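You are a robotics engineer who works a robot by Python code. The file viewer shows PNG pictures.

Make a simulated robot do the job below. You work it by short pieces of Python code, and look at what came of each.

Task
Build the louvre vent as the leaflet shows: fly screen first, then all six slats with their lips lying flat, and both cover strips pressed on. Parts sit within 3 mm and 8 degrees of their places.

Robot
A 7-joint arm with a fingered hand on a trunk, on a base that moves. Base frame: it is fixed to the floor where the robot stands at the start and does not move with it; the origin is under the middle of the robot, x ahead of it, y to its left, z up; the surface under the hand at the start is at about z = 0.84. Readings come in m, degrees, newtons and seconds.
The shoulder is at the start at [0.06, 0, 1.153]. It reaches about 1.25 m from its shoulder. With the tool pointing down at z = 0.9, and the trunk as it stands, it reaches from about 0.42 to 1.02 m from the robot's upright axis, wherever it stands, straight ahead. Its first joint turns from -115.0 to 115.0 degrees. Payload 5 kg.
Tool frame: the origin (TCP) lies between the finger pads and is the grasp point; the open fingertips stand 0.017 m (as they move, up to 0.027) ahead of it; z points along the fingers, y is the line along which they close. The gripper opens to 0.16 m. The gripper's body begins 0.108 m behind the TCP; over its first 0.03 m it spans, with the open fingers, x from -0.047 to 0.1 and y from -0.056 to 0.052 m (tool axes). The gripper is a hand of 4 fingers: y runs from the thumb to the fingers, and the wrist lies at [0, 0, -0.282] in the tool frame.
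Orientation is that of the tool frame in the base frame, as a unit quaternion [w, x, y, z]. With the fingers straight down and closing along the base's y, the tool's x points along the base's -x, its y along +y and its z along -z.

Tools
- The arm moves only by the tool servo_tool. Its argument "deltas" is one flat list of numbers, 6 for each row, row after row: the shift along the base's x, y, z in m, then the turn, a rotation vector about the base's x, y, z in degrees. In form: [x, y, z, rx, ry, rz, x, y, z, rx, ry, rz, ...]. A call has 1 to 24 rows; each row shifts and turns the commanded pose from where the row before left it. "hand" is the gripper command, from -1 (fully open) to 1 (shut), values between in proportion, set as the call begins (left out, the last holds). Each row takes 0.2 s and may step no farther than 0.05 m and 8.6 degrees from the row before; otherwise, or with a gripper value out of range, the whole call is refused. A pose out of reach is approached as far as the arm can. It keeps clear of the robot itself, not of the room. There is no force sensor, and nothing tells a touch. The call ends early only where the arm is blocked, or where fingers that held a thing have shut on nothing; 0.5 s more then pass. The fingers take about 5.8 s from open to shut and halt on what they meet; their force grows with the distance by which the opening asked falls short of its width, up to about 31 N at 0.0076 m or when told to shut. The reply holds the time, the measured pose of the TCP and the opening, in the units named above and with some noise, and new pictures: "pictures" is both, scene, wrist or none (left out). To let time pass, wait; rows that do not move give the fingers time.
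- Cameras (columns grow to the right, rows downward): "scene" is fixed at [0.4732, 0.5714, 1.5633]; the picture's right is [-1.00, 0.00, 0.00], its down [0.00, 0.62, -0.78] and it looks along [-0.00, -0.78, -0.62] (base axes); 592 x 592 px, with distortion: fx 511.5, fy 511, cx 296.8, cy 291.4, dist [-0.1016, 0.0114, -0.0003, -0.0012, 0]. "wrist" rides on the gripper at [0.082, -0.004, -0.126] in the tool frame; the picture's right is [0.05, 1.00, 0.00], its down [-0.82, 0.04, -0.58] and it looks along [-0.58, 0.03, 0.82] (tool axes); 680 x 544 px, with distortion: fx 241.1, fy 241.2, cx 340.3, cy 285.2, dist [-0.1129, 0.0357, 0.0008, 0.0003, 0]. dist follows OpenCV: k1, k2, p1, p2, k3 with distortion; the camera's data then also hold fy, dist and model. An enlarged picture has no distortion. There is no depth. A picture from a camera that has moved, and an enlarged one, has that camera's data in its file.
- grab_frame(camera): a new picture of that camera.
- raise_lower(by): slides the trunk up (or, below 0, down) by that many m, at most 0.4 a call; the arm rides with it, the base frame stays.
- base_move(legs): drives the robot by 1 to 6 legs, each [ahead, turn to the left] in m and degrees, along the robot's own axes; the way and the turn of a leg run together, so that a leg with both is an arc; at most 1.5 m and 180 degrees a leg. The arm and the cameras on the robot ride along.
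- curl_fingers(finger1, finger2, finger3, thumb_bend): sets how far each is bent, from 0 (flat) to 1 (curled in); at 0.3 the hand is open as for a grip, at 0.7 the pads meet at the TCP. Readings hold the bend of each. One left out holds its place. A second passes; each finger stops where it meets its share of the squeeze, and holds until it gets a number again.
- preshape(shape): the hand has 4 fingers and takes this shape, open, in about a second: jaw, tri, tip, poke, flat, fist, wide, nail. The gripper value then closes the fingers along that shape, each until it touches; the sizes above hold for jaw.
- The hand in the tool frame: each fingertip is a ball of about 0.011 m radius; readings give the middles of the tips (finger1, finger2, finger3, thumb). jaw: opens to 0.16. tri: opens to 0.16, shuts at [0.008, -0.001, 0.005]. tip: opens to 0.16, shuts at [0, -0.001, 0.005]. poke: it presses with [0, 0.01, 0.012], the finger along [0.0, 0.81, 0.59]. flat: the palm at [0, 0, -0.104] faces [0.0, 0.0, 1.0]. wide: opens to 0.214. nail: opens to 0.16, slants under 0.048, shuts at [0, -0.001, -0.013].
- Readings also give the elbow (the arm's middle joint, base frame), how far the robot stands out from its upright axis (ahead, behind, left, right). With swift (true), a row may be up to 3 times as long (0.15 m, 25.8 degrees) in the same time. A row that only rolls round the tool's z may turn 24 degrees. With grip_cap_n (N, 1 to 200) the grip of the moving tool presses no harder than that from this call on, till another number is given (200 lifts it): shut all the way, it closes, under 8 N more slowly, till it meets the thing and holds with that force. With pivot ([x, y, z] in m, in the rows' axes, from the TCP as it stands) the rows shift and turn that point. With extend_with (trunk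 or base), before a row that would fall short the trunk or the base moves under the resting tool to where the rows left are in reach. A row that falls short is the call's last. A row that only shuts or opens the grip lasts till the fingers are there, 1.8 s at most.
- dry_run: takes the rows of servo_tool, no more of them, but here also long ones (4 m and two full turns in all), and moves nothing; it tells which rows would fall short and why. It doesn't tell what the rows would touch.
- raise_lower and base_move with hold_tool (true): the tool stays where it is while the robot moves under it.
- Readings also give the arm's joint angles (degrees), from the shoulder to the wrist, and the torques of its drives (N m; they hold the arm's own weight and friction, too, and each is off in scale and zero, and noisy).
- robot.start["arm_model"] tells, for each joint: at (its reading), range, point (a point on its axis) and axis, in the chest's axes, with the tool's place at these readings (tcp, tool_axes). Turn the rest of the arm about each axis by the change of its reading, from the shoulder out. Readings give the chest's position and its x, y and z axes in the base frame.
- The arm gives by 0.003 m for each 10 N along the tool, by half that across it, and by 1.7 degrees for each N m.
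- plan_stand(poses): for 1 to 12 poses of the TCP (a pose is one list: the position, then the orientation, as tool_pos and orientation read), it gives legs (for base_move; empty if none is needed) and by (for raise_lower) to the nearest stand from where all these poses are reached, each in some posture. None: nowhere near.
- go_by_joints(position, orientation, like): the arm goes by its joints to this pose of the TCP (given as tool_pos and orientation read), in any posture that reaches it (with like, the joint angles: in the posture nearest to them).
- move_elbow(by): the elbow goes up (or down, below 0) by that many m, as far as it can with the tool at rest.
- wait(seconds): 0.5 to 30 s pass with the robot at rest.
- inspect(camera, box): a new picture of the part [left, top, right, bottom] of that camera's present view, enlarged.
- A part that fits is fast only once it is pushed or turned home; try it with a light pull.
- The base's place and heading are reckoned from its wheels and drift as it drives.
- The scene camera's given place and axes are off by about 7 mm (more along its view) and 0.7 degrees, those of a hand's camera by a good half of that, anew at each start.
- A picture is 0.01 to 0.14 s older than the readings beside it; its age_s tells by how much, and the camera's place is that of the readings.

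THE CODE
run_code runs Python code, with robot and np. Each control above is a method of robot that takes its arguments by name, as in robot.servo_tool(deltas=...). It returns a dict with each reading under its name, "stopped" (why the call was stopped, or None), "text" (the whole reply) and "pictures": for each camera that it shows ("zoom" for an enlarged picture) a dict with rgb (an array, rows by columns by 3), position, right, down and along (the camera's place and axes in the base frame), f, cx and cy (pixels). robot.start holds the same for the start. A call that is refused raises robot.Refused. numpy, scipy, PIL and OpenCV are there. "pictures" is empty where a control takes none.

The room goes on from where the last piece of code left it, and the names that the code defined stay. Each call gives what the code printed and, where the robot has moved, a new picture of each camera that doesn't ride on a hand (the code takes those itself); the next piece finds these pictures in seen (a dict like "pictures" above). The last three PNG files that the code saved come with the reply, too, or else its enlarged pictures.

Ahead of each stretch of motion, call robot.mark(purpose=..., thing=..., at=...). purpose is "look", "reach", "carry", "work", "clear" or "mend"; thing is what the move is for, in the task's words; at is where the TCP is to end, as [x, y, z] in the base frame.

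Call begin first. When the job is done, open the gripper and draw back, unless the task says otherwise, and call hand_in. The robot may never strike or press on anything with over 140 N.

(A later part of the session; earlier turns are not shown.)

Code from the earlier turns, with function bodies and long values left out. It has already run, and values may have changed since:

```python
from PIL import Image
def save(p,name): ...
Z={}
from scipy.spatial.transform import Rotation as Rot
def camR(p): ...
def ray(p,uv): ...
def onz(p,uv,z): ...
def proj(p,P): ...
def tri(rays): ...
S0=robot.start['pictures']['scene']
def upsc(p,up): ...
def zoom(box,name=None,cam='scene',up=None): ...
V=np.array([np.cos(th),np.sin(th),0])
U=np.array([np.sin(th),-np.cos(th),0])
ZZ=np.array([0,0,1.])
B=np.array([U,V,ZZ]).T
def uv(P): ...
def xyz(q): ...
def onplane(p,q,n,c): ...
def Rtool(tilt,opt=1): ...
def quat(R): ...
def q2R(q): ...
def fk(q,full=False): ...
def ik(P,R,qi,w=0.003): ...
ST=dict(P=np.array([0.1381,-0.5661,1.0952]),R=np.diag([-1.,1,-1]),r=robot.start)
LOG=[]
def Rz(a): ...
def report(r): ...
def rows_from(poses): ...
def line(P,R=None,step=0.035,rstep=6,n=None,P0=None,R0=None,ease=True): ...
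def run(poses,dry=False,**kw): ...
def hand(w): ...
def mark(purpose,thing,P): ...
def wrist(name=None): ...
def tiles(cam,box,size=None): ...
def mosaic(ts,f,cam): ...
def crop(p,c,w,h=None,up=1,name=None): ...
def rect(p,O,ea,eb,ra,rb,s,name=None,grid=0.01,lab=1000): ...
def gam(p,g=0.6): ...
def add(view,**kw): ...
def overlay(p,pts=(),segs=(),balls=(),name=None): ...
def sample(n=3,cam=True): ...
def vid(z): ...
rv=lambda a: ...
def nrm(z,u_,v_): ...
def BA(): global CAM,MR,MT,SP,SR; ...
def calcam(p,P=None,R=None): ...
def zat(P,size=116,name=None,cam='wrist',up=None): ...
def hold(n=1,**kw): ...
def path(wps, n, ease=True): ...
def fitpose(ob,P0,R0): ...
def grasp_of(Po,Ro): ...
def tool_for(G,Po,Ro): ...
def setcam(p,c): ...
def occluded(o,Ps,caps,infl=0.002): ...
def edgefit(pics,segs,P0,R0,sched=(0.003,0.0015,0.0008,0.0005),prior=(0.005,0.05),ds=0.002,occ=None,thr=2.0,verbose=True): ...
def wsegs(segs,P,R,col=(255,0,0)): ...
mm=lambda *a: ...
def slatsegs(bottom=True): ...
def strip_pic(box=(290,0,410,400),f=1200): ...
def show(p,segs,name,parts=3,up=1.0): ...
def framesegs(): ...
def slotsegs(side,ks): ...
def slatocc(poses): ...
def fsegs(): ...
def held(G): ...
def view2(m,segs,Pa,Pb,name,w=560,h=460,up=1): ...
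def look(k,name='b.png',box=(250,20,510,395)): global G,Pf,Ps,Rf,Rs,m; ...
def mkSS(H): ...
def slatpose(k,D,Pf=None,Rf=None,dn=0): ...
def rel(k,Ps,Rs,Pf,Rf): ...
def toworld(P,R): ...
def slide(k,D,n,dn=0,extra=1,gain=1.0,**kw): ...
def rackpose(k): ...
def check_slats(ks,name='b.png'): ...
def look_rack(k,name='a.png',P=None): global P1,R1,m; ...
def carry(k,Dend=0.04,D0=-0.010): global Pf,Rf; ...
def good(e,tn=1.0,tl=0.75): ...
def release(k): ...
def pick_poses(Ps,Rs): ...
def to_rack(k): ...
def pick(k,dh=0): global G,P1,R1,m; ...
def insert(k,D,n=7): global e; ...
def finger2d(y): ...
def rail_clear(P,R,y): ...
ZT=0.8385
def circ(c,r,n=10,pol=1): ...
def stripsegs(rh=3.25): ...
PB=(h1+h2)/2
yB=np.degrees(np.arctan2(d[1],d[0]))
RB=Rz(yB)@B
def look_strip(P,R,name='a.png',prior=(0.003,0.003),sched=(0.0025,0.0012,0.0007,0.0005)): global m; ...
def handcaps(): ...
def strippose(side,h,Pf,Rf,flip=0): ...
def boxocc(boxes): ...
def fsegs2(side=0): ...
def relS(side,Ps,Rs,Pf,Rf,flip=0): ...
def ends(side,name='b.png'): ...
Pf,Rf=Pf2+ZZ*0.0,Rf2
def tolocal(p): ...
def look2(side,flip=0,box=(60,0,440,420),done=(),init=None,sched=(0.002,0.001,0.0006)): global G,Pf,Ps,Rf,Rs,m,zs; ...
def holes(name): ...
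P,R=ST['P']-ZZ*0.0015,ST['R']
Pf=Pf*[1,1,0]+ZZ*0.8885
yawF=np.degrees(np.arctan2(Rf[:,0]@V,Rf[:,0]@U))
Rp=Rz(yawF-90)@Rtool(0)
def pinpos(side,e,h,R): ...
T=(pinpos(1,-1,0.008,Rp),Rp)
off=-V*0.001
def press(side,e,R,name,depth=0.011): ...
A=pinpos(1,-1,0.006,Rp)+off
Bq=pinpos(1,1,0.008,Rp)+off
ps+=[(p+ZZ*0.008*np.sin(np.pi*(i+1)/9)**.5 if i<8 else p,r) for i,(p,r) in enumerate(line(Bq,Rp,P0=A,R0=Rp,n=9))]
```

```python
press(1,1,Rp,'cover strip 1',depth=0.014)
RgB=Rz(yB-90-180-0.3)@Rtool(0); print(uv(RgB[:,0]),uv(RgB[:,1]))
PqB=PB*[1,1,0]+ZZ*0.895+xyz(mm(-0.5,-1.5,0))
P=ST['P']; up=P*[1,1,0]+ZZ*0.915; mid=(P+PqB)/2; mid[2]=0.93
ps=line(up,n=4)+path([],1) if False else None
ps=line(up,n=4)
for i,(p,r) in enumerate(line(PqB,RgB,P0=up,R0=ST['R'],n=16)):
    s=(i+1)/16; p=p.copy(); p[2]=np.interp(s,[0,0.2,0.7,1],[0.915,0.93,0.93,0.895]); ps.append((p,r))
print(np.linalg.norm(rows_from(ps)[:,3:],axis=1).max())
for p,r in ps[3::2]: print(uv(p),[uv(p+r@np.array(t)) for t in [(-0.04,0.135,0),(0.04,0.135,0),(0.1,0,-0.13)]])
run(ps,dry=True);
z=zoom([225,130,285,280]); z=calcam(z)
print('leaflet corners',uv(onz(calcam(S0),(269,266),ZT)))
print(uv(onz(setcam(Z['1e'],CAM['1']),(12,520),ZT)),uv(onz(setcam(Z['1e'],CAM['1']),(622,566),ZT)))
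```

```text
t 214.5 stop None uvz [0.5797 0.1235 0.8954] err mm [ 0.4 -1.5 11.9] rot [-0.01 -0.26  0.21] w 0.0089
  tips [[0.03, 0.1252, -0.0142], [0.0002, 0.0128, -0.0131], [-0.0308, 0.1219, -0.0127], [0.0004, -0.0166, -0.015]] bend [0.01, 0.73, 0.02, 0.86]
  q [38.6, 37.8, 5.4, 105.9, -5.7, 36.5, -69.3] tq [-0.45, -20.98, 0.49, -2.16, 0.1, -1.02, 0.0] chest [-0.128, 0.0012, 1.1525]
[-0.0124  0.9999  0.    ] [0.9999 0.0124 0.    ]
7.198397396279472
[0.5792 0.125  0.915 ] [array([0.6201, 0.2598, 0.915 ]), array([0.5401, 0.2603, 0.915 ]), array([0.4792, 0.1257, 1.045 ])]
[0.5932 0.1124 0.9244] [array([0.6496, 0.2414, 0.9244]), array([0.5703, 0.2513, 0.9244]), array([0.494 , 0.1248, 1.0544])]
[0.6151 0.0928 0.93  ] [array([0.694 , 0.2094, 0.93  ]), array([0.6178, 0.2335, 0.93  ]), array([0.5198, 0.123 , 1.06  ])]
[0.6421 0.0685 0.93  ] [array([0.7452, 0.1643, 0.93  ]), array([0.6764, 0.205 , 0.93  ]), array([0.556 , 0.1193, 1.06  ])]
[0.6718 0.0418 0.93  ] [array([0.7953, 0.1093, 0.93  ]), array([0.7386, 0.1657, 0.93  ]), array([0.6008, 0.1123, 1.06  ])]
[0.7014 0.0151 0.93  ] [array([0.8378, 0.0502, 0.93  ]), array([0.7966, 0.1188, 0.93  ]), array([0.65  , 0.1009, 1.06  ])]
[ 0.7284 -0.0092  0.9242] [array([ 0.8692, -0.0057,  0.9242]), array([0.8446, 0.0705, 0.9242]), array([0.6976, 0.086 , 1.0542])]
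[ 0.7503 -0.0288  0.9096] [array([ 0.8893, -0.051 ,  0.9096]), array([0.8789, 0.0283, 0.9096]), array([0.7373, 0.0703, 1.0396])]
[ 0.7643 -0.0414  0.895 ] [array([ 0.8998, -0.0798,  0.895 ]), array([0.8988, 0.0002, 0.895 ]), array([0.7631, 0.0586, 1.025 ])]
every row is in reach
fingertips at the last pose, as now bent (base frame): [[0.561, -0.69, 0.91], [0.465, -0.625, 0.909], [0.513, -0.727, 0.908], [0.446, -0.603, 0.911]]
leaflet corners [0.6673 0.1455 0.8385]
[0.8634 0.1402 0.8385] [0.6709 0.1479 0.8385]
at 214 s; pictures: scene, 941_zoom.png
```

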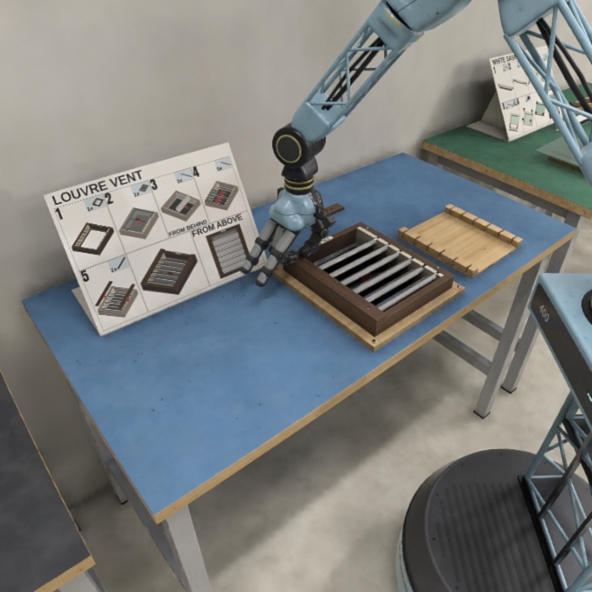

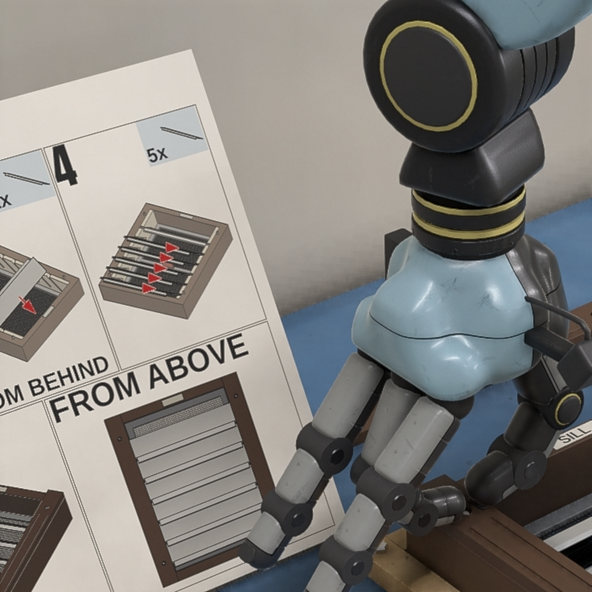

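```python
sm=lambda s:np.clip(s,0,1)**2*(3-2*np.clip(s,0,1))
ps=line(up,n=4); a=uv(up); b=uv(PqB); w=Rot.from_matrix(RgB@ST['R'].T).as_rotvec(); n=19
for i in range(n):
    s=(i+1)/n; sr=np.clip((s-0.12)/0.88,0,1); sr=0.5*sr+0.5*sm(sr)
    ps.append((xyz((a[0]+(b[0]-a[0])*sm((s-0.2)/0.8),a[1]+(b[1]-a[1])*sm(s/0.5),np.interp(s,[0,0.2,0.7,1],[0.915,0.93,0.93,0.895]))),rv(w*sr)@ST['R']))
def leaf_clear(p,r):
    d=[]
    for t in [(-0.042,0.137,0),(0.042,0.137,0),(0.105,0,-0.13),(-0.06,0,-0.13)]:
        c=uv(p+r@np.array(t)); d.append(np.hypot(max(0.667-c[0],0),max(0.14-c[1],0)))
    return min(d)
cl=[leaf_clear(*q) for q in ps]; print(np.round(cl,3),np.linalg.norm(rows_from(ps)[:,3:],axis=1).max()); assert min(cl)>0.025
mark('reach','cover strip 2',PB*[1,1,0]+ZZ*0.838)
run(ps[:4]); run(ps[4:]+[ps[-1]],hand=hand(0.041))
P1,R1=look_strip(PB+xyz(mm(-0.5,-1.5,-0.5)),Rz(-0.3)@RB,prior=(0.004,0.002),sched=(0.004,0.002,0.001,0.0005)); wrist('b.png');
```

```text
[0.032 0.032 0.032 0.032 0.035 0.044 0.04  0.031 0.018 0.01  0.041 0.04  0.043 0.05  0.058 0.067 0.077 0.085 0.081 0.079 0.077 0.077 0.076] 6.641574337690474
Traceback (most recent call last):
  File "code91", line 11, in <module>
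    cl=[leaf_clear(*q) for q in ps]; print(np.round(cl,3),np.linalg.norm(rows_from(ps)[:,3:],axis=1).max()); assert min(cl)>0.025
                                                                                                                    ^^^^^^^^^^^^^
AssertionError
at 214 s; pictures: none, as the robot has not moved
```

```python
ps=line(up,n=4); n=21
for i in range(n):
    s=(i+1)/n; sr=np.clip((s-0.27)/0.73,0,1); sr=0.5*sr+0.5*sm(sr)
    ps.append((xyz((a[0]+(b[0]-a[0])*sm((s-0.27)/0.73),a[1]+(b[1]-a[1])*sm(s/0.47),np.interp(s,[0,0.2,0.7,1],[0.915,0.93,0.93,0.895]))),rv(w*sr)@ST['R']))
cl=[leaf_clear(*q) for q in ps]; print(np.round(cl,3),np.linalg.norm(rows_from(ps)[:,3:],axis=1).max()); assert min(cl)>0.025
mark('reach','cover strip 2',PB*[1,1,0]+ZZ*0.838)
run(ps[:4]); run(ps[4:]+[ps[-1]],hand=hand(0.041))
P1,R1=look_strip(PB+xyz(mm(-0.5,-1.5,-0.5)),Rz(-0.3)@RB,prior=(0.004,0.002),sched=(0.004,0.002,0.001,0.0005)); wrist('b.png');
```

```text
[0.032 0.032 0.032 0.032 0.034 0.043 0.045 0.045 0.045 0.042 0.033 0.04  0.057 0.056 0.042 0.045 0.052 0.061 0.071 0.083 0.083 0.079 0.078 0.077
 0.076] 7.241999322485639
t 215.4 stop stopped in row 3: the held thing left the tool; the commanded pose is now the measured one uvz [0.5796 0.1243 0.9065] err mm [ 0.4 -0.7 -8.5] rot [-0.1  -0.05  0.31] w 0.0004
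  tips [[0.03, 0.1252, -0.0142], [0.0005, 0.0139, -0.0097], [-0.0308, 0.1219, -0.0127], [0.0003, -0.0164, -0.0109]] bend [0.01, 0.72, 0.02, 0.61]
  q [38.7, 36.8, 5.6, 105.8, -5.6, 37.7, -69.5] tq [0.45, -35.95, 1.92, -7.34, 0.1, 0.11, -0.01] chest [-0.1271, 0.0008, 1.1525]
t 220.3 stop None uvz [ 0.7645 -0.0426  0.886 ] err mm [ 0.2 -1.2 -9. ] rot [0.15 0.43 0.4 ] w 0.0383
  tips [[0.03, 0.1252, -0.0142], [-0.0001, 0.0313, -0.0125], [-0.0308, 0.1219, -0.0127], [0.0003, -0.0328, -0.0134]] bend [0.01, 0.64, 0.02, 0.5]
  q [40.8, 53.5, -15.0, 76.1, 15.3, 52.7, -10.2] tq [-0.75, -45.69, -5.05, -9.72, -0.03, -0.17, -0.01] chest [-0.127, 0.0007, 1.1527]
tiles 4 uniq 1 pos sd mm [0. 0. 0.] rot sd [0. 0. 0.]
  fit n 254 inl 224 med 0.034 d mm(uvz) [-0.98 -1.34  9.61] rot [ 0.11 -0.1  -0.28]
at 220 s; pictures: scene, a.png, b.png
```

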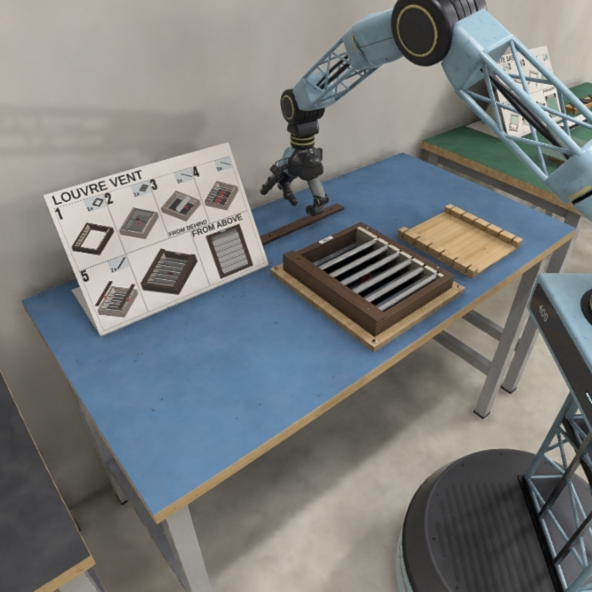

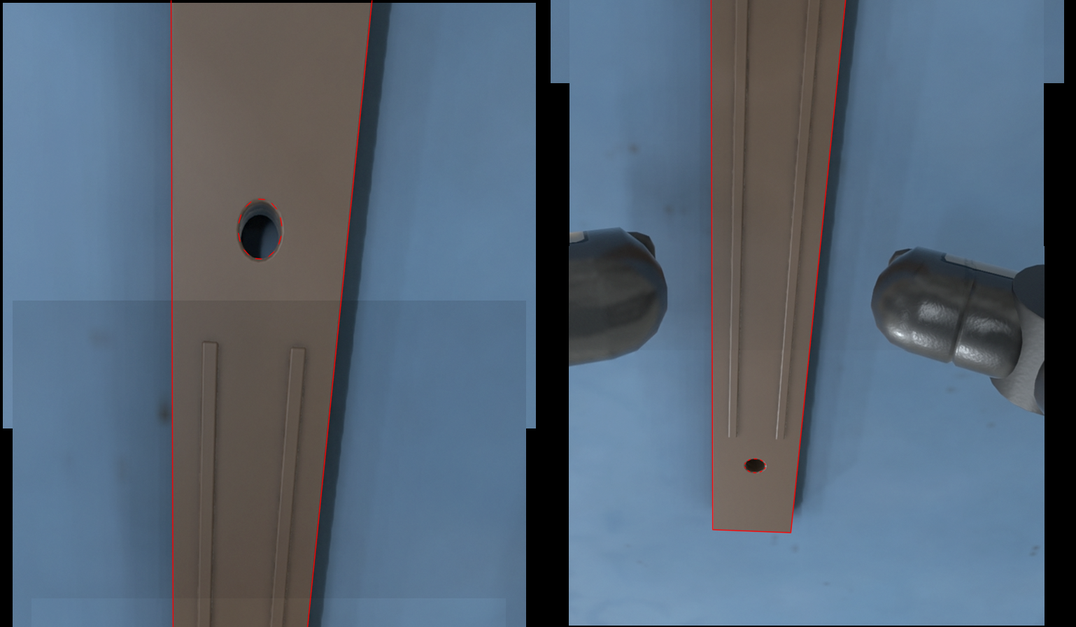

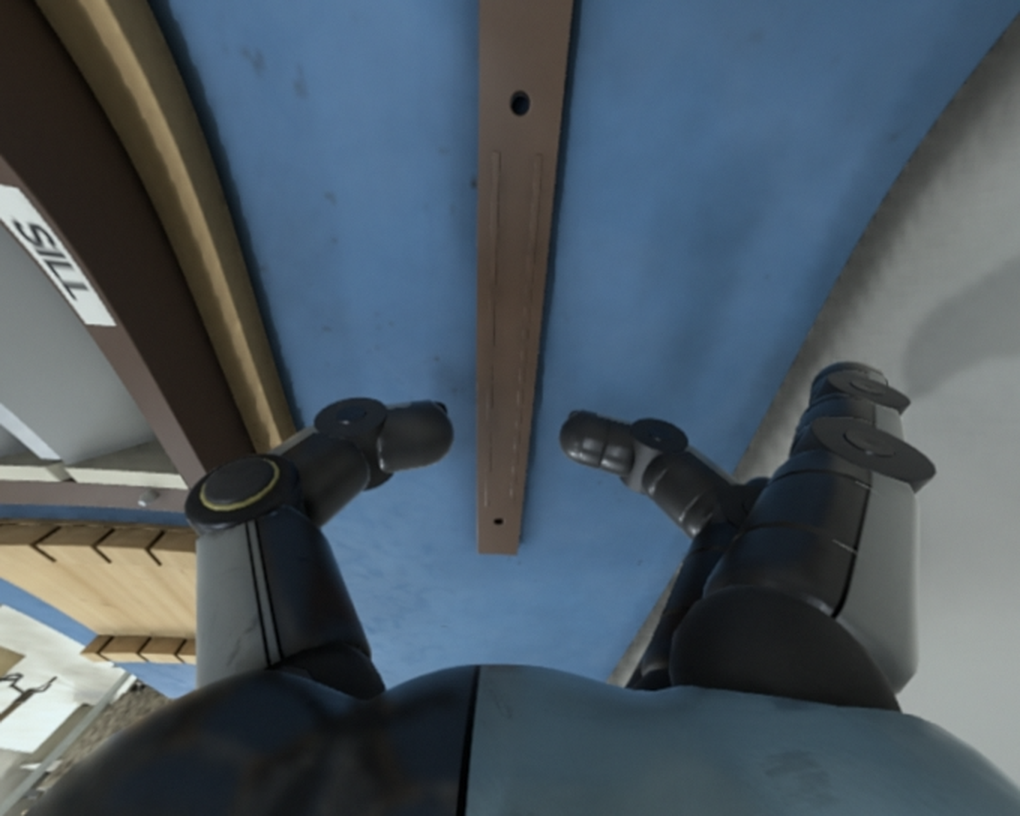

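```python
print(uv(ST['P']), uv(P1), ST['r']['tool_pos'])
```

```text
[ 0.7643 -0.0414  0.895 ] [ 0.7633 -0.0428  0.8568] [0.4561, -0.615, 0.886]
at 220 s; pictures: none, as the robot has not moved
```

```python
r=robot.wait(seconds=0.5)
print(r['tool_pos'], r['orientation'])
ST['P']=ST['P']-ZZ*0.009; P1=P1-ZZ*0.009
report(r)
P1,R1=look_strip(P1,R1,'a.png')
print(uv(P1), np.degrees(np.arctan2(R1[:,0]@V,R1[:,0]@U)), uv(R1[:,2]))
wrist('b.png')
```

```text
[0.4564, -0.6152, 0.8855] [-0.004, 0.937, 0.35, 0.0]
t 220.8 stop None uvz [ 0.7648 -0.0425  0.8855] err mm [ 0.5 -1.1 -0.5] rot [0.15 0.43 0.5 ] w 0.0383
  tips [[0.03, 0.1252, -0.0142], [-0.0001, 0.0313, -0.0125], [-0.0308, 0.1219, -0.0127], [0.0003, -0.0328, -0.0134]] bend [0.01, 0.64, 0.02, 0.5]
  q [40.8, 53.5, -15.0, 76.1, 15.2, 52.6, -10.3] tq [0.11, -46.33, -6.22, -9.19, 0.0, -0.11, -0.06] chest [-0.1269, 0.0005, 1.1527]
tiles 4 uniq 1 pos sd mm [0. 0. 0.] rot sd [0. 0. 0.]
  fit n 253 inl 231 med 0.027 d mm(uvz) [-0.32 -0.15  0.51] rot [ 0.01 -0.07 -0.05]
[ 0.763  -0.0429  0.8483] 90.37586174033508 [-0.0029 -0.0021  1.    ]
at 221 s; pictures: scene, a.png, b.png
```

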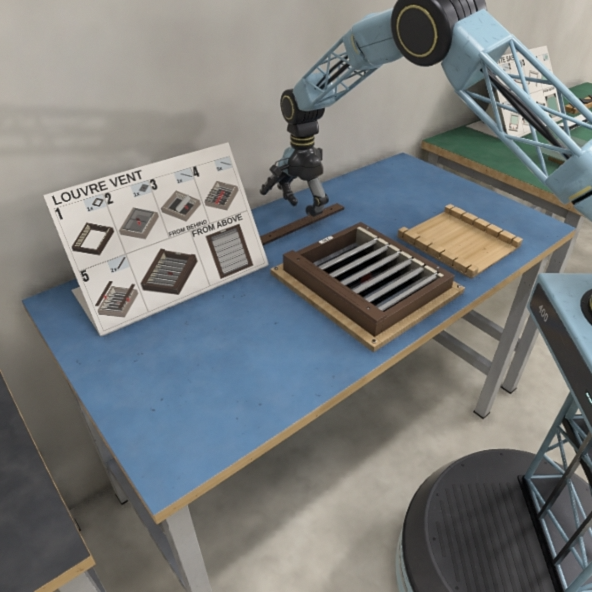

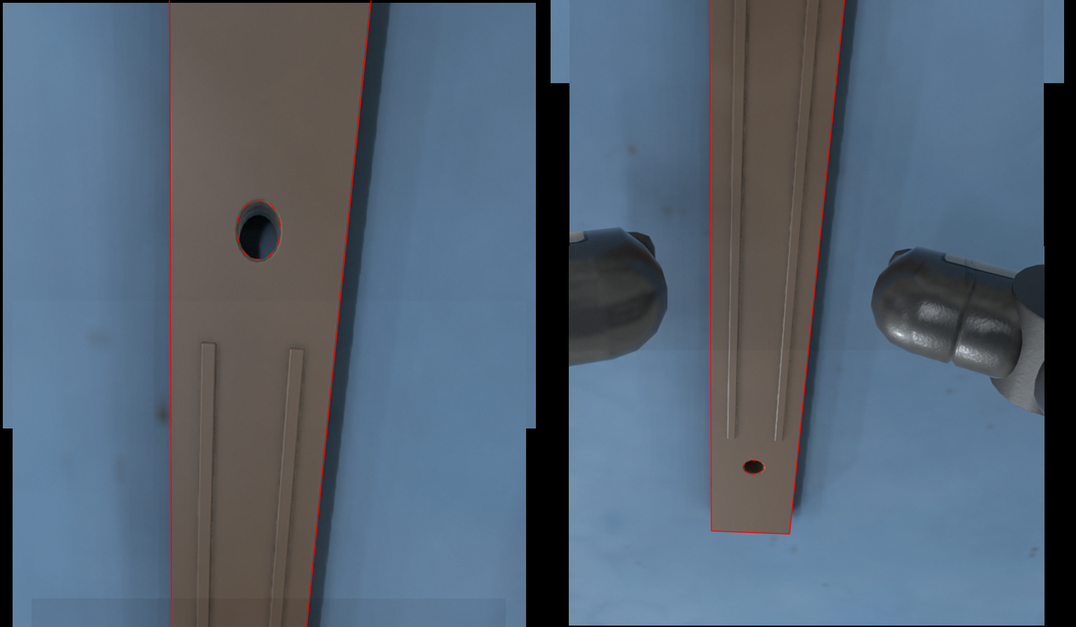

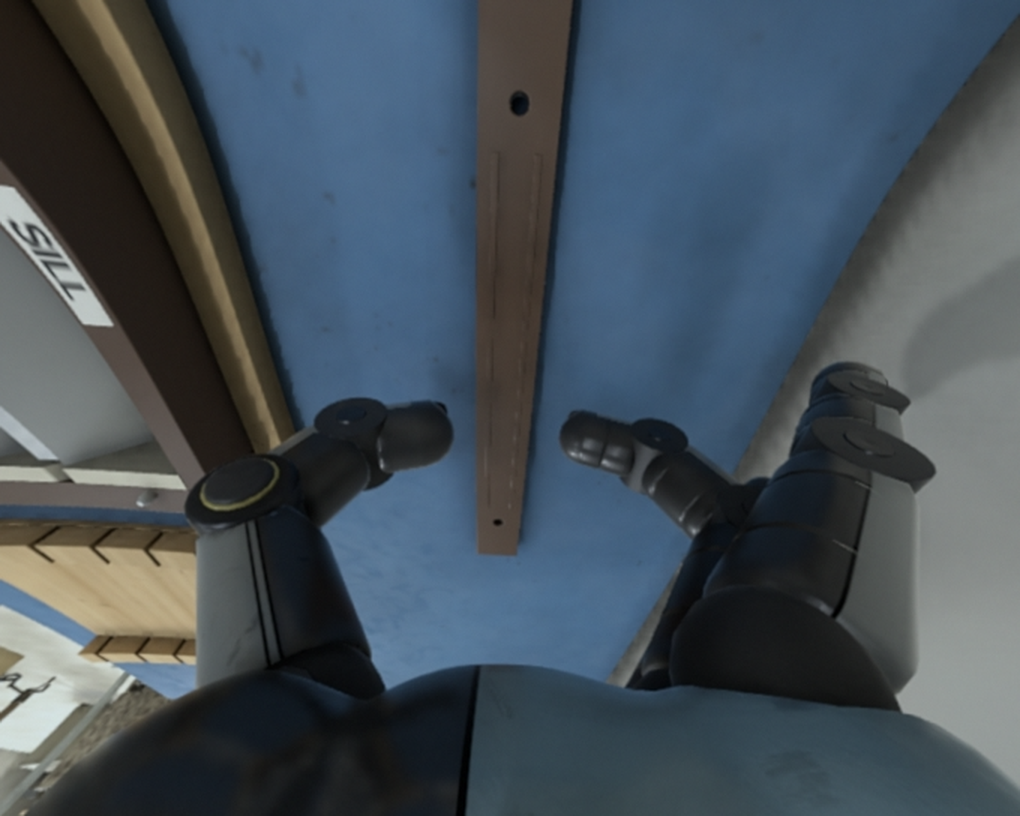

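```python
yaw=np.degrees(np.arctan2(R1[:,0]@V,R1[:,0]@U))
Rg=Rz(yaw-270)@Rtool(0)
print(uv(Rg[:,0]),uv(Rg[:,1]),uv(Rg[:,2]), np.degrees(np.linalg.norm(Rot.from_matrix(Rg@ST['R'].T).as_rotvec())))
assert np.degrees(np.linalg.norm(Rot.from_matrix(Rg@ST['R'].T).as_rotvec()))<3
Pg=P1*[1,1,0]+ZZ*0.837+Rg[:,1]*0.0012
mark('reach','cover strip',Pg)
run(line(Pg,Rg,n=5)+[(Pg,Rg)])
P1b,R1b=look_strip(P1,R1,'a.png')
print(ST['R'].T@(P1b-ST['P'])*1000)
```

```text
[-0.0066  1.      0.    ] [1.     0.0066 0.    ] [ 0.  0. -1.] 0.33484838661396377
t 222.5 stop None uvz [ 0.7646 -0.0428  0.8389] err mm [0.4 0.1 1.9] rot [0.04 0.11 0.37] w 0.0401
  tips [[0.03, 0.1252, -0.0142], [-0.0001, 0.0313, -0.0125], [-0.0308, 0.1219, -0.0127], [0.0003, -0.0328, -0.0134]] bend [0.01, 0.64, 0.02, 0.5]
  q [41.3, 56.9, -14.3, 76.0, 15.9, 49.3, -10.3] tq [-0.57, -43.88, -4.83, -7.76, 0.06, 0.1, -0.08] chest [-0.1271, 0.0007, 1.1528]
tiles 4 uniq 1 pos sd mm [0. 0. 0.] rot sd [0. 0. 0.]
  fit n 205 inl 193 med 0.058 d mm(uvz) [-0.58 -0.16 -1.88] rot [-0.09  0.07  0.16]
[-0.1593 -1.785  -9.4439]
at 222 s; pictures: scene, a.png
```

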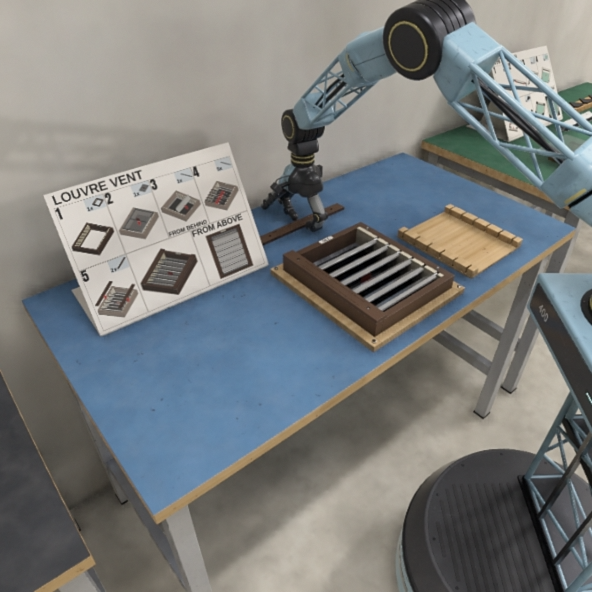

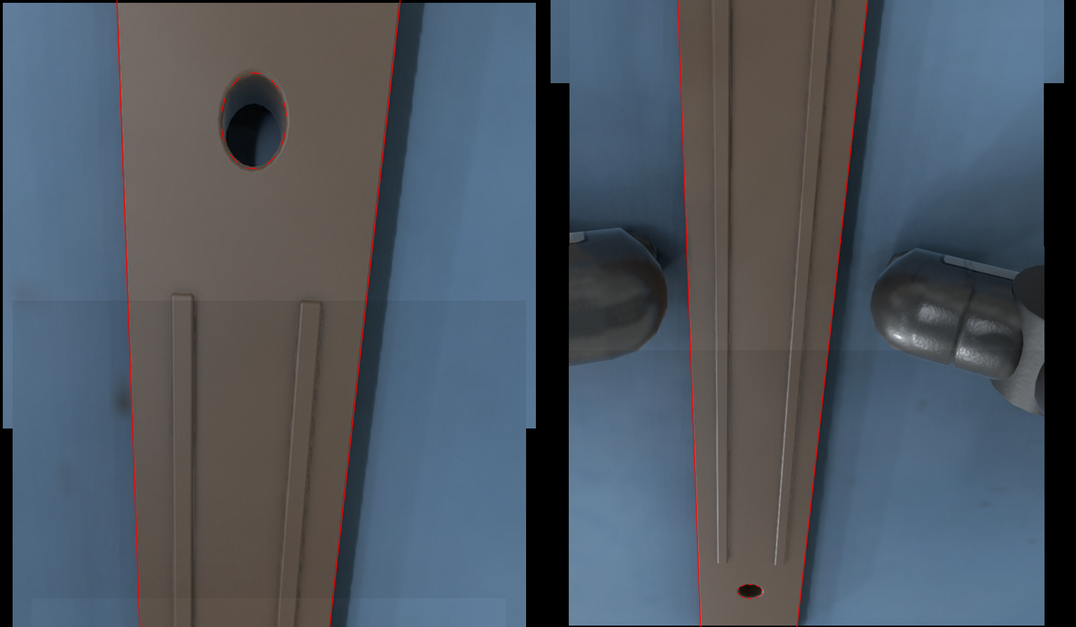

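```python
for P,R,r in LOG[-34:]:
    print(r['t'],np.round(uv(P),4),'w',r['width'],'bend',r['bend'],'f1',r['fingertips'][0],'f2',r['fingertips'][1],'th',r['fingertips'][3],r['stopped'])
```

```text
170.6 [0.4478 0.3462 0.856 ] w 0.0449 bend [0.59, 0.59, 0.59, 0.59] f1 [0.0306, 0.0324, 0.0064] f2 [-0.0003, 0.0322, 0.0056] th [-0.0001, -0.0355, 0.0044] None
172.5 [0.4478 0.3462 0.856 ] w 0.0271 bend [0.65, 0.65, 0.65, 0.62] f1 [0.0297, 0.0202, 0.0056] f2 [-0.0004, 0.0216, 0.0062] th [0.0004, -0.0265, 0.0038] None
173.0 [0.4478 0.3462 0.856 ] w 0.0256 bend [0.65, 0.65, 0.65, 0.62] f1 [0.0297, 0.0202, 0.0056] f2 [-0.0004, 0.0216, 0.0062] th [0.0004, -0.0265, 0.0038] None
174.4 [0.4478 0.3462 0.882 ] w 0.0089 bend [0.69, 0.69, 0.69, 0.67] f1 [0.0295, 0.0132, 0.0054] f2 [0.0001, 0.0135, 0.006] th [0.0003, -0.0188, 0.0038] stopped in row 4: the held thing left the tool; the commanded pose is now the measured one
175.4 [0.4474 0.3455 0.8808] w 0.1599 bend [0.1, 0.31, 0.1, 0.32] f1 [0.0308, 0.1144, -0.0073] f2 [0.0, 0.0882, 0.0081] th [0.0007, -0.0856, 0.0067] None
178.7 [0.4474 0.3455 0.8808] w 0.0404 bend [0.02, 0.65, 0.03, 0.5] f1 [0.0302, 0.1235, -0.0144] f2 [0.0003, 0.03, -0.0122] th [0.0001, -0.0336, -0.0139] None
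180.6 [0.4469 0.344  0.837 ] w 0.0411 bend [0.02, 0.64, 0.02, 0.5] f1 [0.0303, 0.1251, -0.0148] f2 [0.0001, 0.0313, -0.0124] th [0.0001, -0.0336, -0.0139] None
182.1 [0.4469 0.344  0.837 ] w 0.0262 bend [0.06, 0.7, 0.06, 0.53] f1 [0.03, 0.1185, -0.01] f2 [0.0004, 0.0219, -0.0125] th [0.0003, -0.0271, -0.0136] None
183.1 [0.4469 0.344  0.837 ] w 0.0242 bend [0.11, 0.7, 0.11, 0.53] f1 [0.031, 0.114, -0.0054] f2 [0.0004, 0.0219, -0.0125] th [0.0, -0.0263, -0.0141] None
184.6 [0.4469 0.344  0.871 ] w 0.0217 bend [0.23, 0.71, 0.23, 0.54] f1 [0.03, 0.1003, 0.0016] f2 [0.0007, 0.0202, -0.0129] th [0.0, -0.0263, -0.0141] None
185.6 [0.4469 0.344  0.871 ] w 0.0217 bend [0.23, 0.71, 0.23, 0.54] f1 [0.03, 0.1003, 0.0016] f2 [0.0007, 0.0202, -0.0129] th [0.0, -0.0263, -0.0141] None
189.8 [0.4694 0.1273 0.9079] w 0.0217 bend [0.23, 0.71, 0.23, 0.54] f1 [0.03, 0.1003, 0.0016] f2 [0.0007, 0.0202, -0.0129] th [0.0, -0.0263, -0.0141] None
190.7 [0.4684 0.1266 0.9002] w 0.0217 bend [0.23, 0.71, 0.23, 0.54] f1 [0.03, 0.1003, 0.0016] f2 [0.0007, 0.0202, -0.0129] th [0.0, -0.0263, -0.0141] None
191.7 [0.4684 0.127  0.8947] w 0.0217 bend [0.23, 0.71, 0.23, 0.54] f1 [0.03, 0.1003, 0.0016] f2 [0.0007, 0.0202, -0.0129] th [0.0, -0.0263, -0.0141] None
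192.6 [0.4684 0.127  0.8907] w 0.0218 bend [0.23, 0.71, 0.23, 0.54] f1 [0.03, 0.1003, 0.0016] f2 [0.0007, 0.0202, -0.0129] th [0.0, -0.0263, -0.0141] None
193.6 [0.4684 0.127  0.8867] w 0.0214 bend [0.26, 0.71, 0.27, 0.54] f1 [0.0308, 0.0951, 0.0038] f2 [0.0007, 0.0202, -0.0129] th [0.0, -0.0263, -0.0141] None
194.8 [0.4684 0.127  0.8937] w 0.0194 bend [0.27, 0.71, 0.27, 0.54] f1 [0.0295, 0.0953, 0.0046] f2 [0.0, 0.0198, -0.011] th [-0.0005, -0.0252, -0.0129] None
195.6 [0.4684 0.127  0.8957] w 0.0187 bend [0.27, 0.71, 0.27, 0.55] f1 [0.0295, 0.0953, 0.0046] f2 [0.0, 0.0198, -0.011] th [-0.0005, -0.0252, -0.0129] None
196.7 [0.4684 0.127  0.9077] w 0.0186 bend [0.27, 0.71, 0.27, 0.55] f1 [0.0295, 0.0953, 0.0046] f2 [0.0, 0.0198, -0.011] th [0.0, -0.0248, -0.0115] None
197.9 [0.4684 0.1272 0.8967] w 0.0186 bend [0.27, 0.71, 0.27, 0.55] f1 [0.0295, 0.0953, 0.0046] f2 [0.0, 0.0198, -0.011] th [0.0, -0.0248, -0.0115] None
199.7 [0.4684 0.1272 0.8857] w 0.0197 bend [0.27, 0.71, 0.27, 0.54] f1 [0.0295, 0.0953, 0.0046] f2 [-0.0002, 0.0206, -0.0127] th [-0.0001, -0.0261, -0.0134] None
201.0 [0.4684 0.1272 0.8807] w 0.0214 bend [0.27, 0.71, 0.27, 0.53] f1 [0.0295, 0.0953, 0.0046] f2 [0.0001, 0.0192, -0.0116] th [-0.0004, -0.0266, -0.0133] None
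202.5 [0.4684 0.1272 0.8937] w 0.0169 bend [0.27, 0.71, 0.27, 0.55] f1 [0.0295, 0.0953, 0.0046] f2 [-0.0001, 0.0199, -0.0111] th [0.0, -0.0248, -0.0122] None
202.7 [0.4684 0.1272 0.8922] w 0.0167 bend [0.27, 0.71, 0.27, 0.55] f1 [0.0295, 0.0953, 0.0046] f2 [-0.0001, 0.0199, -0.0111] th [0.0, -0.0248, -0.0122] None
204.6 [0.4684 0.1272 0.8922] w 0.0396 bend [0.03, 0.64, 0.01, 0.5] f1 [0.0302, 0.1237, -0.0143] f2 [0.0001, 0.0305, -0.0122] th [-0.0003, -0.0336, -0.0144] None
205.6 [0.4684 0.1272 0.9142] w 0.0398 bend [0.02, 0.64, 0.01, 0.5] f1 [0.0297, 0.1237, -0.0157] f2 [0.0001, 0.0305, -0.0122] th [-0.0003, -0.0336, -0.0144] None
207.9 [0.3592 0.1275 0.9055] w 0.0058 bend [0.01, 0.73, 0.02, 0.6] f1 [0.0304, 0.1252, -0.015] f2 [0.0011, 0.0137, -0.0129] th [-0.0006, -0.0167, -0.0147] None
209.8 [0.3592 0.1265 0.8865] w 0.005 bend [0.12, 0.77, 0.15, 0.91] f1 [0.0292, 0.1121, -0.0054] f2 [0.0007, 0.006, -0.0168] th [-0.0009, -0.0118, -0.0192] None
212.7 [0.5792 0.125  0.9055] w 0.0062 bend [0.01, 0.73, 0.02, 0.86] f1 [0.03, 0.1252, -0.0142] f2 [-0.0005, 0.0134, -0.0117] th [0.0004, -0.0154, -0.0139] None
214.5 [0.5792 0.125  0.8835] w 0.0089 bend [0.01, 0.73, 0.02, 0.86] f1 [0.03, 0.1252, -0.0142] f2 [0.0002, 0.0128, -0.0131] th [0.0004, -0.0166, -0.015] None
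215.4 [0.5792 0.125  0.915 ] w 0.0004 bend [0.01, 0.72, 0.02, 0.61] f1 [0.03, 0.1252, -0.0142] f2 [0.0005, 0.0139, -0.0097] th [0.0003, -0.0164, -0.0109] stopped in row 3: the held thing left the tool; the commanded pose is now the measured one
220.3 [ 0.7643 -0.0414  0.895 ] w 0.0383 bend [0.01, 0.64, 0.02, 0.5] f1 [0.03, 0.1252, -0.0142] f2 [-0.0001, 0.0313, -0.0125] th [0.0003, -0.0328, -0.0134] None
220.8 [ 0.7643 -0.0414  0.886 ] w 0.0383 bend [0.01, 0.64, 0.02, 0.5] f1 [0.03, 0.1252, -0.0142] f2 [-0.0001, 0.0313, -0.0125] th [0.0003, -0.0328, -0.0134] None
222.5 [ 0.7642 -0.0429  0.837 ] w 0.0401 bend [0.01, 0.64, 0.02, 0.5] f1 [0.03, 0.1252, -0.0142] f2 [-0.0001, 0.0313, -0.0125] th [0.0003, -0.0328, -0.0134] None
at 222 s; pictures: none, as the robot has not moved
```

```python
def resync(r):
    if r['stopped']:
        ST['P']=np.array(r['tool_pos']); ST['R']=q2R(r['orientation']); print('RESYNCED')
    return r
mark('reach','cover strip',Pg)
r=resync(hold(1,hand=1.0,grip_cap_n=5))
G=grasp_of(P1b+ZZ*0.0005,R1b)
mark('carry','cover strip',Pg+ZZ*0.034)
r=resync(run([(Pg+ZZ*h,Rg) for h in (0,0.001,0.005,0.012,0.020,0.028,0.034)]))
Ps,Rs=look_strip(*held(G),prior=(0.003,0.03),sched=(0.004,0.002,0.001,0.0005))
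G=grasp_of(Ps,Rs); print(G[0]*1000, Rot.from_matrix(Rs@R1b.T).as_rotvec(degrees=True)@B if False else uv(Rot.from_matrix(Rs@R1b.T).as_rotvec(degrees=True)))
zat(ST['P']+ZZ*0.005,90,'b.png')
```

```text
t 224.2 stop None uvz [ 0.7669 -0.043   0.8388] err mm [ 2.7 -0.1  1.8] rot [ 0.02 -0.62  0.48] w 0.0259
  tips [[0.0311, 0.1163, -0.0089], [-0.0003, 0.0218, -0.0121], [-0.03, 0.1179, -0.0091], [-0.0006, -0.0266, -0.0138]] bend [0.09, 0.7, 0.08, 0.53]
  q [41.3, 56.5, -14.2, 76.7, 16.0, 48.1, -10.4] tq [-0.24, -43.08, -5.03, -6.03, -0.09, 1.79, 0.01] chest [-0.127, 0.0007, 1.1528]
t 226.1 stop stopped in row 7: the held thing left the tool; the commanded pose is now the measured one uvz [ 0.7649 -0.0413  0.8721] err mm [0.7 1.6 1.1] rot [0.15 0.07 0.37] w 0.012
  tips [[0.0301, 0.1225, -0.0131], [-0.0002, 0.015, -0.0121], [-0.0303, 0.1229, -0.0132], [0.0003, -0.0196, -0.0129]] bend [0.03, 0.73, 0.03, 0.57]
  q [41.0, 54.4, -14.7, 76.3, 15.4, 51.3, -9.9] tq [-0.44, -46.11, -6.12, -9.03, 0.03, -0.02, 0.05] chest [-0.1269, 0.0005, 1.1527]
RESYNCED
tiles 4 uniq 1 pos sd mm [0. 0. 0.] rot sd [0.0036 0.0019 0.0016]
  fit n 104 inl 102 med 0.034 d mm(uvz) [-1.99 -1.93 -6.98] rot [  0.12 -24.01  -0.54]
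[-2.0777 -3.7867 -2.9642] [  0.1853 -23.9398  -0.1472]
at 226 s; pictures: scene, a.png, b.png
```

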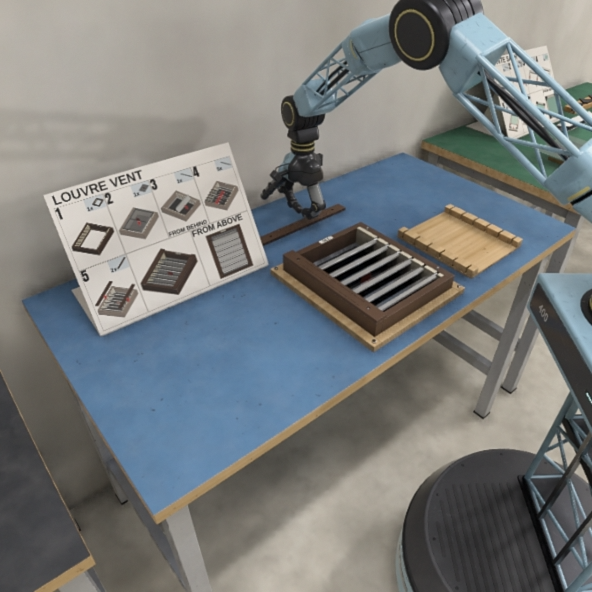

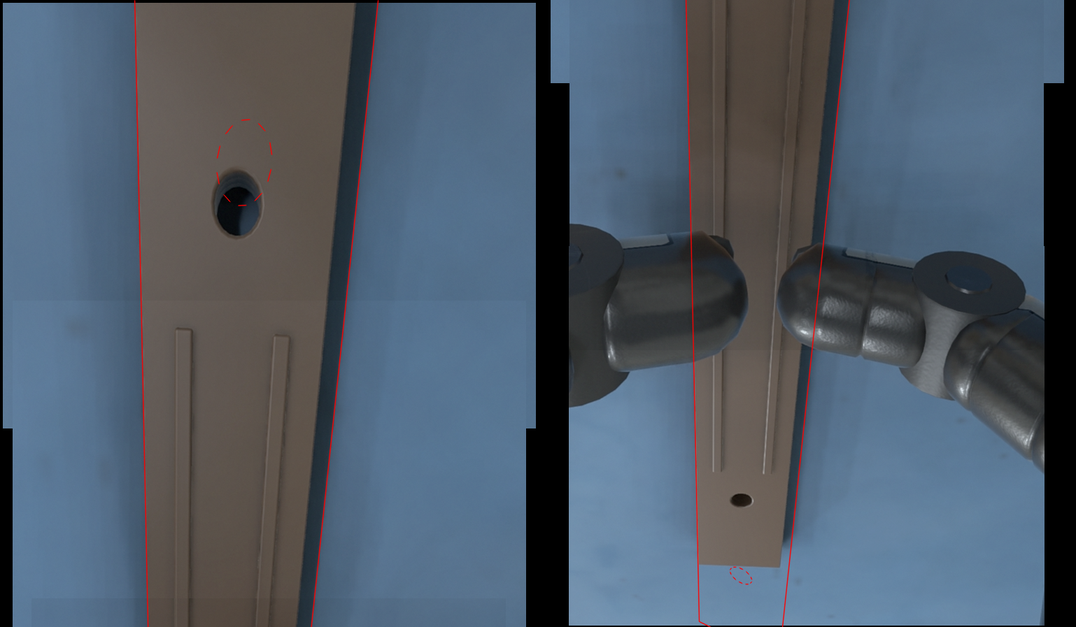

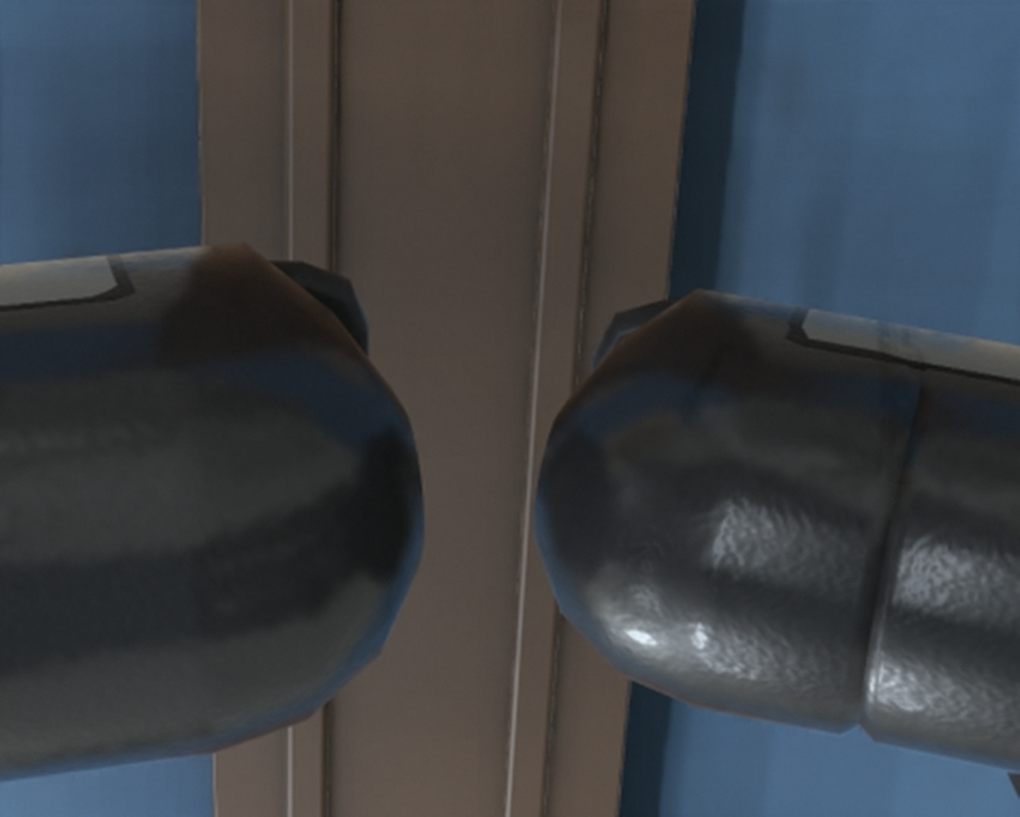

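```python
P2,R2=look_strip(P1,R1,'a.png',sched=(0.004,0.002,0.001,0.0005))
print(uv(P2),np.degrees(np.arctan2(R2[:,0]@V,R2[:,0]@U)),uv(R2[:,2]))
for P,R,r in LOG:
    if 167<r['t']<190 or r['t']>220:
        Pm=np.array(r['tool_pos']); Rm=q2R(r['orientation'])
        print(r['t'],np.round(uv(P),4),'err tool',np.round(R.T@(Pm-P)*1000,1),'rot',np.round(R.T@Rot.from_matrix(Rm@R.T).as_rotvec(degrees=True),2),'w',r['width'],'tq',r['joint torques'])
print(ST['r']['text'])
print(np.round(uv(LOG[-36][1][:,2]),3))
```

```text
tiles 4 uniq 1 pos sd mm [0. 0. 0.] rot sd [0. 0. 0.]
  fit n 117 inl 106 med 0.055 d mm(uvz) [-0.6  -1.18  8.1 ] rot [ 3.42 -0.07  0.34]
[ 0.7624 -0.0441  0.8564] 90.72117830059918 [-0.0039 -0.0618  0.9981]
168.1 [0.4477 0.3474 0.955 ] err tool [ 1.  -2.1 -0.5] rot [ 0.2  -0.11 -0.03] w 0.0443 tq [-0.66, -34.46, 1.25, -8.09, 0.05, 0.03, -0.03]
170.6 [0.4478 0.3462 0.856 ] err tool [-0.4 -1.8 -2.3] rot [ 0.05 -0.15 -0.14] w 0.0449 tq [0.08, -33.72, 0.16, -5.49, 0.07, -0.2, -0.06]
172.5 [0.4478 0.3462 0.856 ] err tool [-0.5 -2.3 -2.2] rot [ 0.1  -0.05 -0.14] w 0.0271 tq [-0.74, -33.33, 1.46, -6.15, 0.12, -0.29, 0.07]
173.0 [0.4478 0.3462 0.856 ] err tool [-0.5 -2.2 -2.5] rot [ 0.05 -0.15 -0.14] w 0.0256 tq [0.13, -33.16, 1.35, -5.68, 0.05, -0.3, 0.05]
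174.4 [0.4478 0.3462 0.882 ] err tool [ 0.3 -0.7  1.2] rot [ 0.    0.   -0.14] w 0.0089 tq [-0.72, -36.21, 0.83, -7.11, 0.01, 0.15, -0.07]
175.4 [0.4474 0.3455 0.8808] err tool [0.  0.  0.1] rot [0. 0. 0.] w 0.1599 tq [-0.54, -36.8, 0.16, -7.27, 0.02, -0.02, -0.04]
178.7 [0.4474 0.3455 0.8808] err tool [0.  0.  0.2] rot [0. 0. 0.] w 0.0404 tq [0.01, -36.83, 1.01, -7.56, 0.13, -0.08, -0.02]
180.6 [0.4469 0.344  0.837 ] err tool [ 0.3 -0.2 -1.4] rot [ 0.    0.   -0.16] w 0.0411 tq [0.82, -36.89, 0.27, -5.59, 0.03, -0.03, -0.05]
182.1 [0.4469 0.344  0.837 ] err tool [ 0.4 -0.4 -1.2] rot [ 0.    0.   -0.26] w 0.0262 tq [0.21, -35.83, -0.16, -4.7, -0.19, 1.02, -0.02]
183.1 [0.4469 0.344  0.837 ] err tool [-0.5  1.5 -2.2] rot [-1.08 -0.08 -0.41] w 0.0242 tq [2.15, -33.28, -2.53, -3.68, -0.41, 1.67, 0.08]
184.6 [0.4469 0.344  0.871 ] err tool [-0.   0.5 -0.6] rot [ 0.1  -0.05 -0.16] w 0.0217 tq [-0.58, -37.19, 0.54, -7.48, 0.03, 0.11, 0.06]
185.6 [0.4469 0.344  0.871 ] err tool [-0.1  0.4 -0.4] rot [ 0.1  -0.05 -0.16] w 0.0217 tq [-1.11, -37.33, 0.87, -7.56, 0.05, -0.14, 0.0]
189.8 [0.4694 0.1273 0.9079] err tool [-0.3  0.5 -0.6] rot [ 0.08  0.09 -0.1 ] w 0.0217 tq [-0.52, -33.5, -2.23, -6.3, -0.26, 0.35, 0.05]
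220.3 [ 0.7643 -0.0414  0.895 ] err tool [-1.2  0.2  9. ] rot [ 0.43  0.16 -0.4 ] w 0.0383 tq [-0.75, -45.69, -5.05, -9.72, -0.03, -0.17, -0.01]
220.8 [ 0.7643 -0.0414  0.886 ] err tool [-1.1  0.5  0.5] rot [ 0.43  0.16 -0.5 ] w 0.0383 tq [0.11, -46.33, -6.22, -9.19, 0.0, -0.11, -0.06]
222.5 [ 0.7642 -0.0429  0.837 ] err tool [ 0.1  0.4 -1.9] rot [ 0.11  0.04 -0.37] w 0.0401 tq [-0.57, -43.88, -4.83, -7.76, 0.06, 0.1, -0.08]
224.2 [ 0.7642 -0.0429  0.837 ] err tool [-0.1  2.7 -1.8] rot [-0.62  0.02 -0.48] w 0.0259 tq [-0.24, -43.08, -5.03, -6.03, -0.09, 1.79, 0.01]
226.1 [ 0.7642 -0.0429  0.871 ] err tool [ 1.6  0.8 -1.1] rot [ 0.07  0.15 -0.37] w 0.012 tq [-0.44, -46.11, -6.12, -9.03, 0.03, -0.02, 0.05]
t: 226.1
tool_pos: [0.4574, -0.6145, 0.8721]
orientation: [-0.001, 0.938, 0.346, 0.001]
width: 0.012
shape: nail
bend: [0.03, 0.73, 0.03, 0.57]
fingertips: [[0.0301, 0.1225, -0.0131], [-0.0002, 0.015, -0.0121], [-0.0303, 0.1229, -0.0132], [0.0003, -0.0196, -0.0129]]
joint angles: [41.0, 54.4, -14.7, 76.3, 15.4, 51.3, -9.9]
joint torques: [-0.44, -46.11, -6.12, -9.03, 0.03, -0.02, 0.05]
elbow: [0.2512, -0.2917, 1.4108]
joints allow a turn about the tool's z of: [210.0, -200.0]
trunk travel left (down, up): [-0.508, 0.482]
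robot x, y, heading: [-0.1247, 0.003, -0.0]
stands out: [0.704, 0.31, 0.35, 0.747]
chest position: [-0.1269, 0.0005, 1.1527]
chest axes: [[1.0, -0.0007, -0.0001], [0.0007, 1.0, 0.0003], [0.0001, -0.0003, 1.0]]
stopped in row 7: the held thing left the tool; the commanded pose is now the measured one
[ 0.  0. -1.]
at 226 s; pictures: a.png
```

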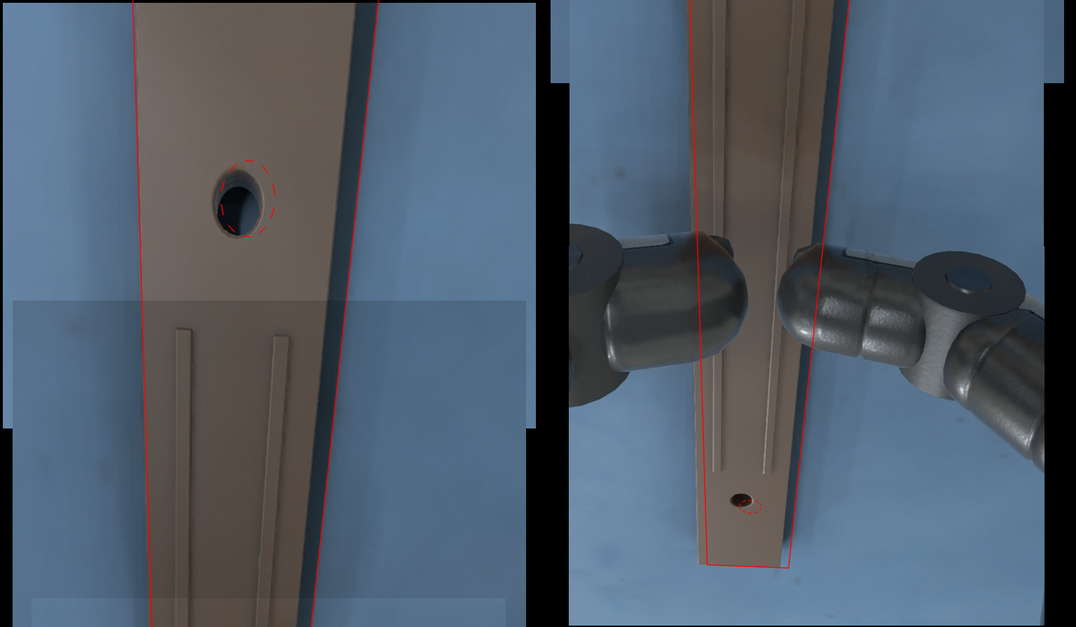

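```python
P2,R2=look_strip(P1-U*0.002+V*0.001,R1,'a.png',prior=(0.002,0.002))
print(uv(P2),np.degrees(np.arctan2(R2[:,0]@V,R2[:,0]@U)),uv(R2[:,2]))
g=robot.grab_frame(camera='wrist'); print(g['text'])
zw=zat(ST['P']+ZZ*0.010,70,'b.png')
zs_=zat(ST['P']+ZZ*0.015,50,None,cam='scene',up=1.5); Image.fromarray(gam(zs_,.6)['rgb']).save('c.png')
print(MT,MR, zw['f'],zw['rgb'].shape)
```

```text
tiles 4 uniq 1 pos sd mm [0. 0. 0.] rot sd [0. 0. 0.]
  fit n 227 inl 203 med 0.033 d mm(uvz) [-0.89 -0.46  0.65] rot [ 0.16  0.11 -0.  ]
[ 0.7601 -0.0424  0.849 ] 90.37103902769068 [-0.001  -0.0049  1.    ]
taken
[ 0.0827 -0.0017 -0.125 ] [[ 0.0466 -0.816  -0.5762]
 [ 0.9989  0.0417  0.0218]
 [ 0.0063 -0.5766  0.817 ]] 3503.7 (817, 1020, 3)
at 226 s; pictures: a.png, b.png, c.png
```

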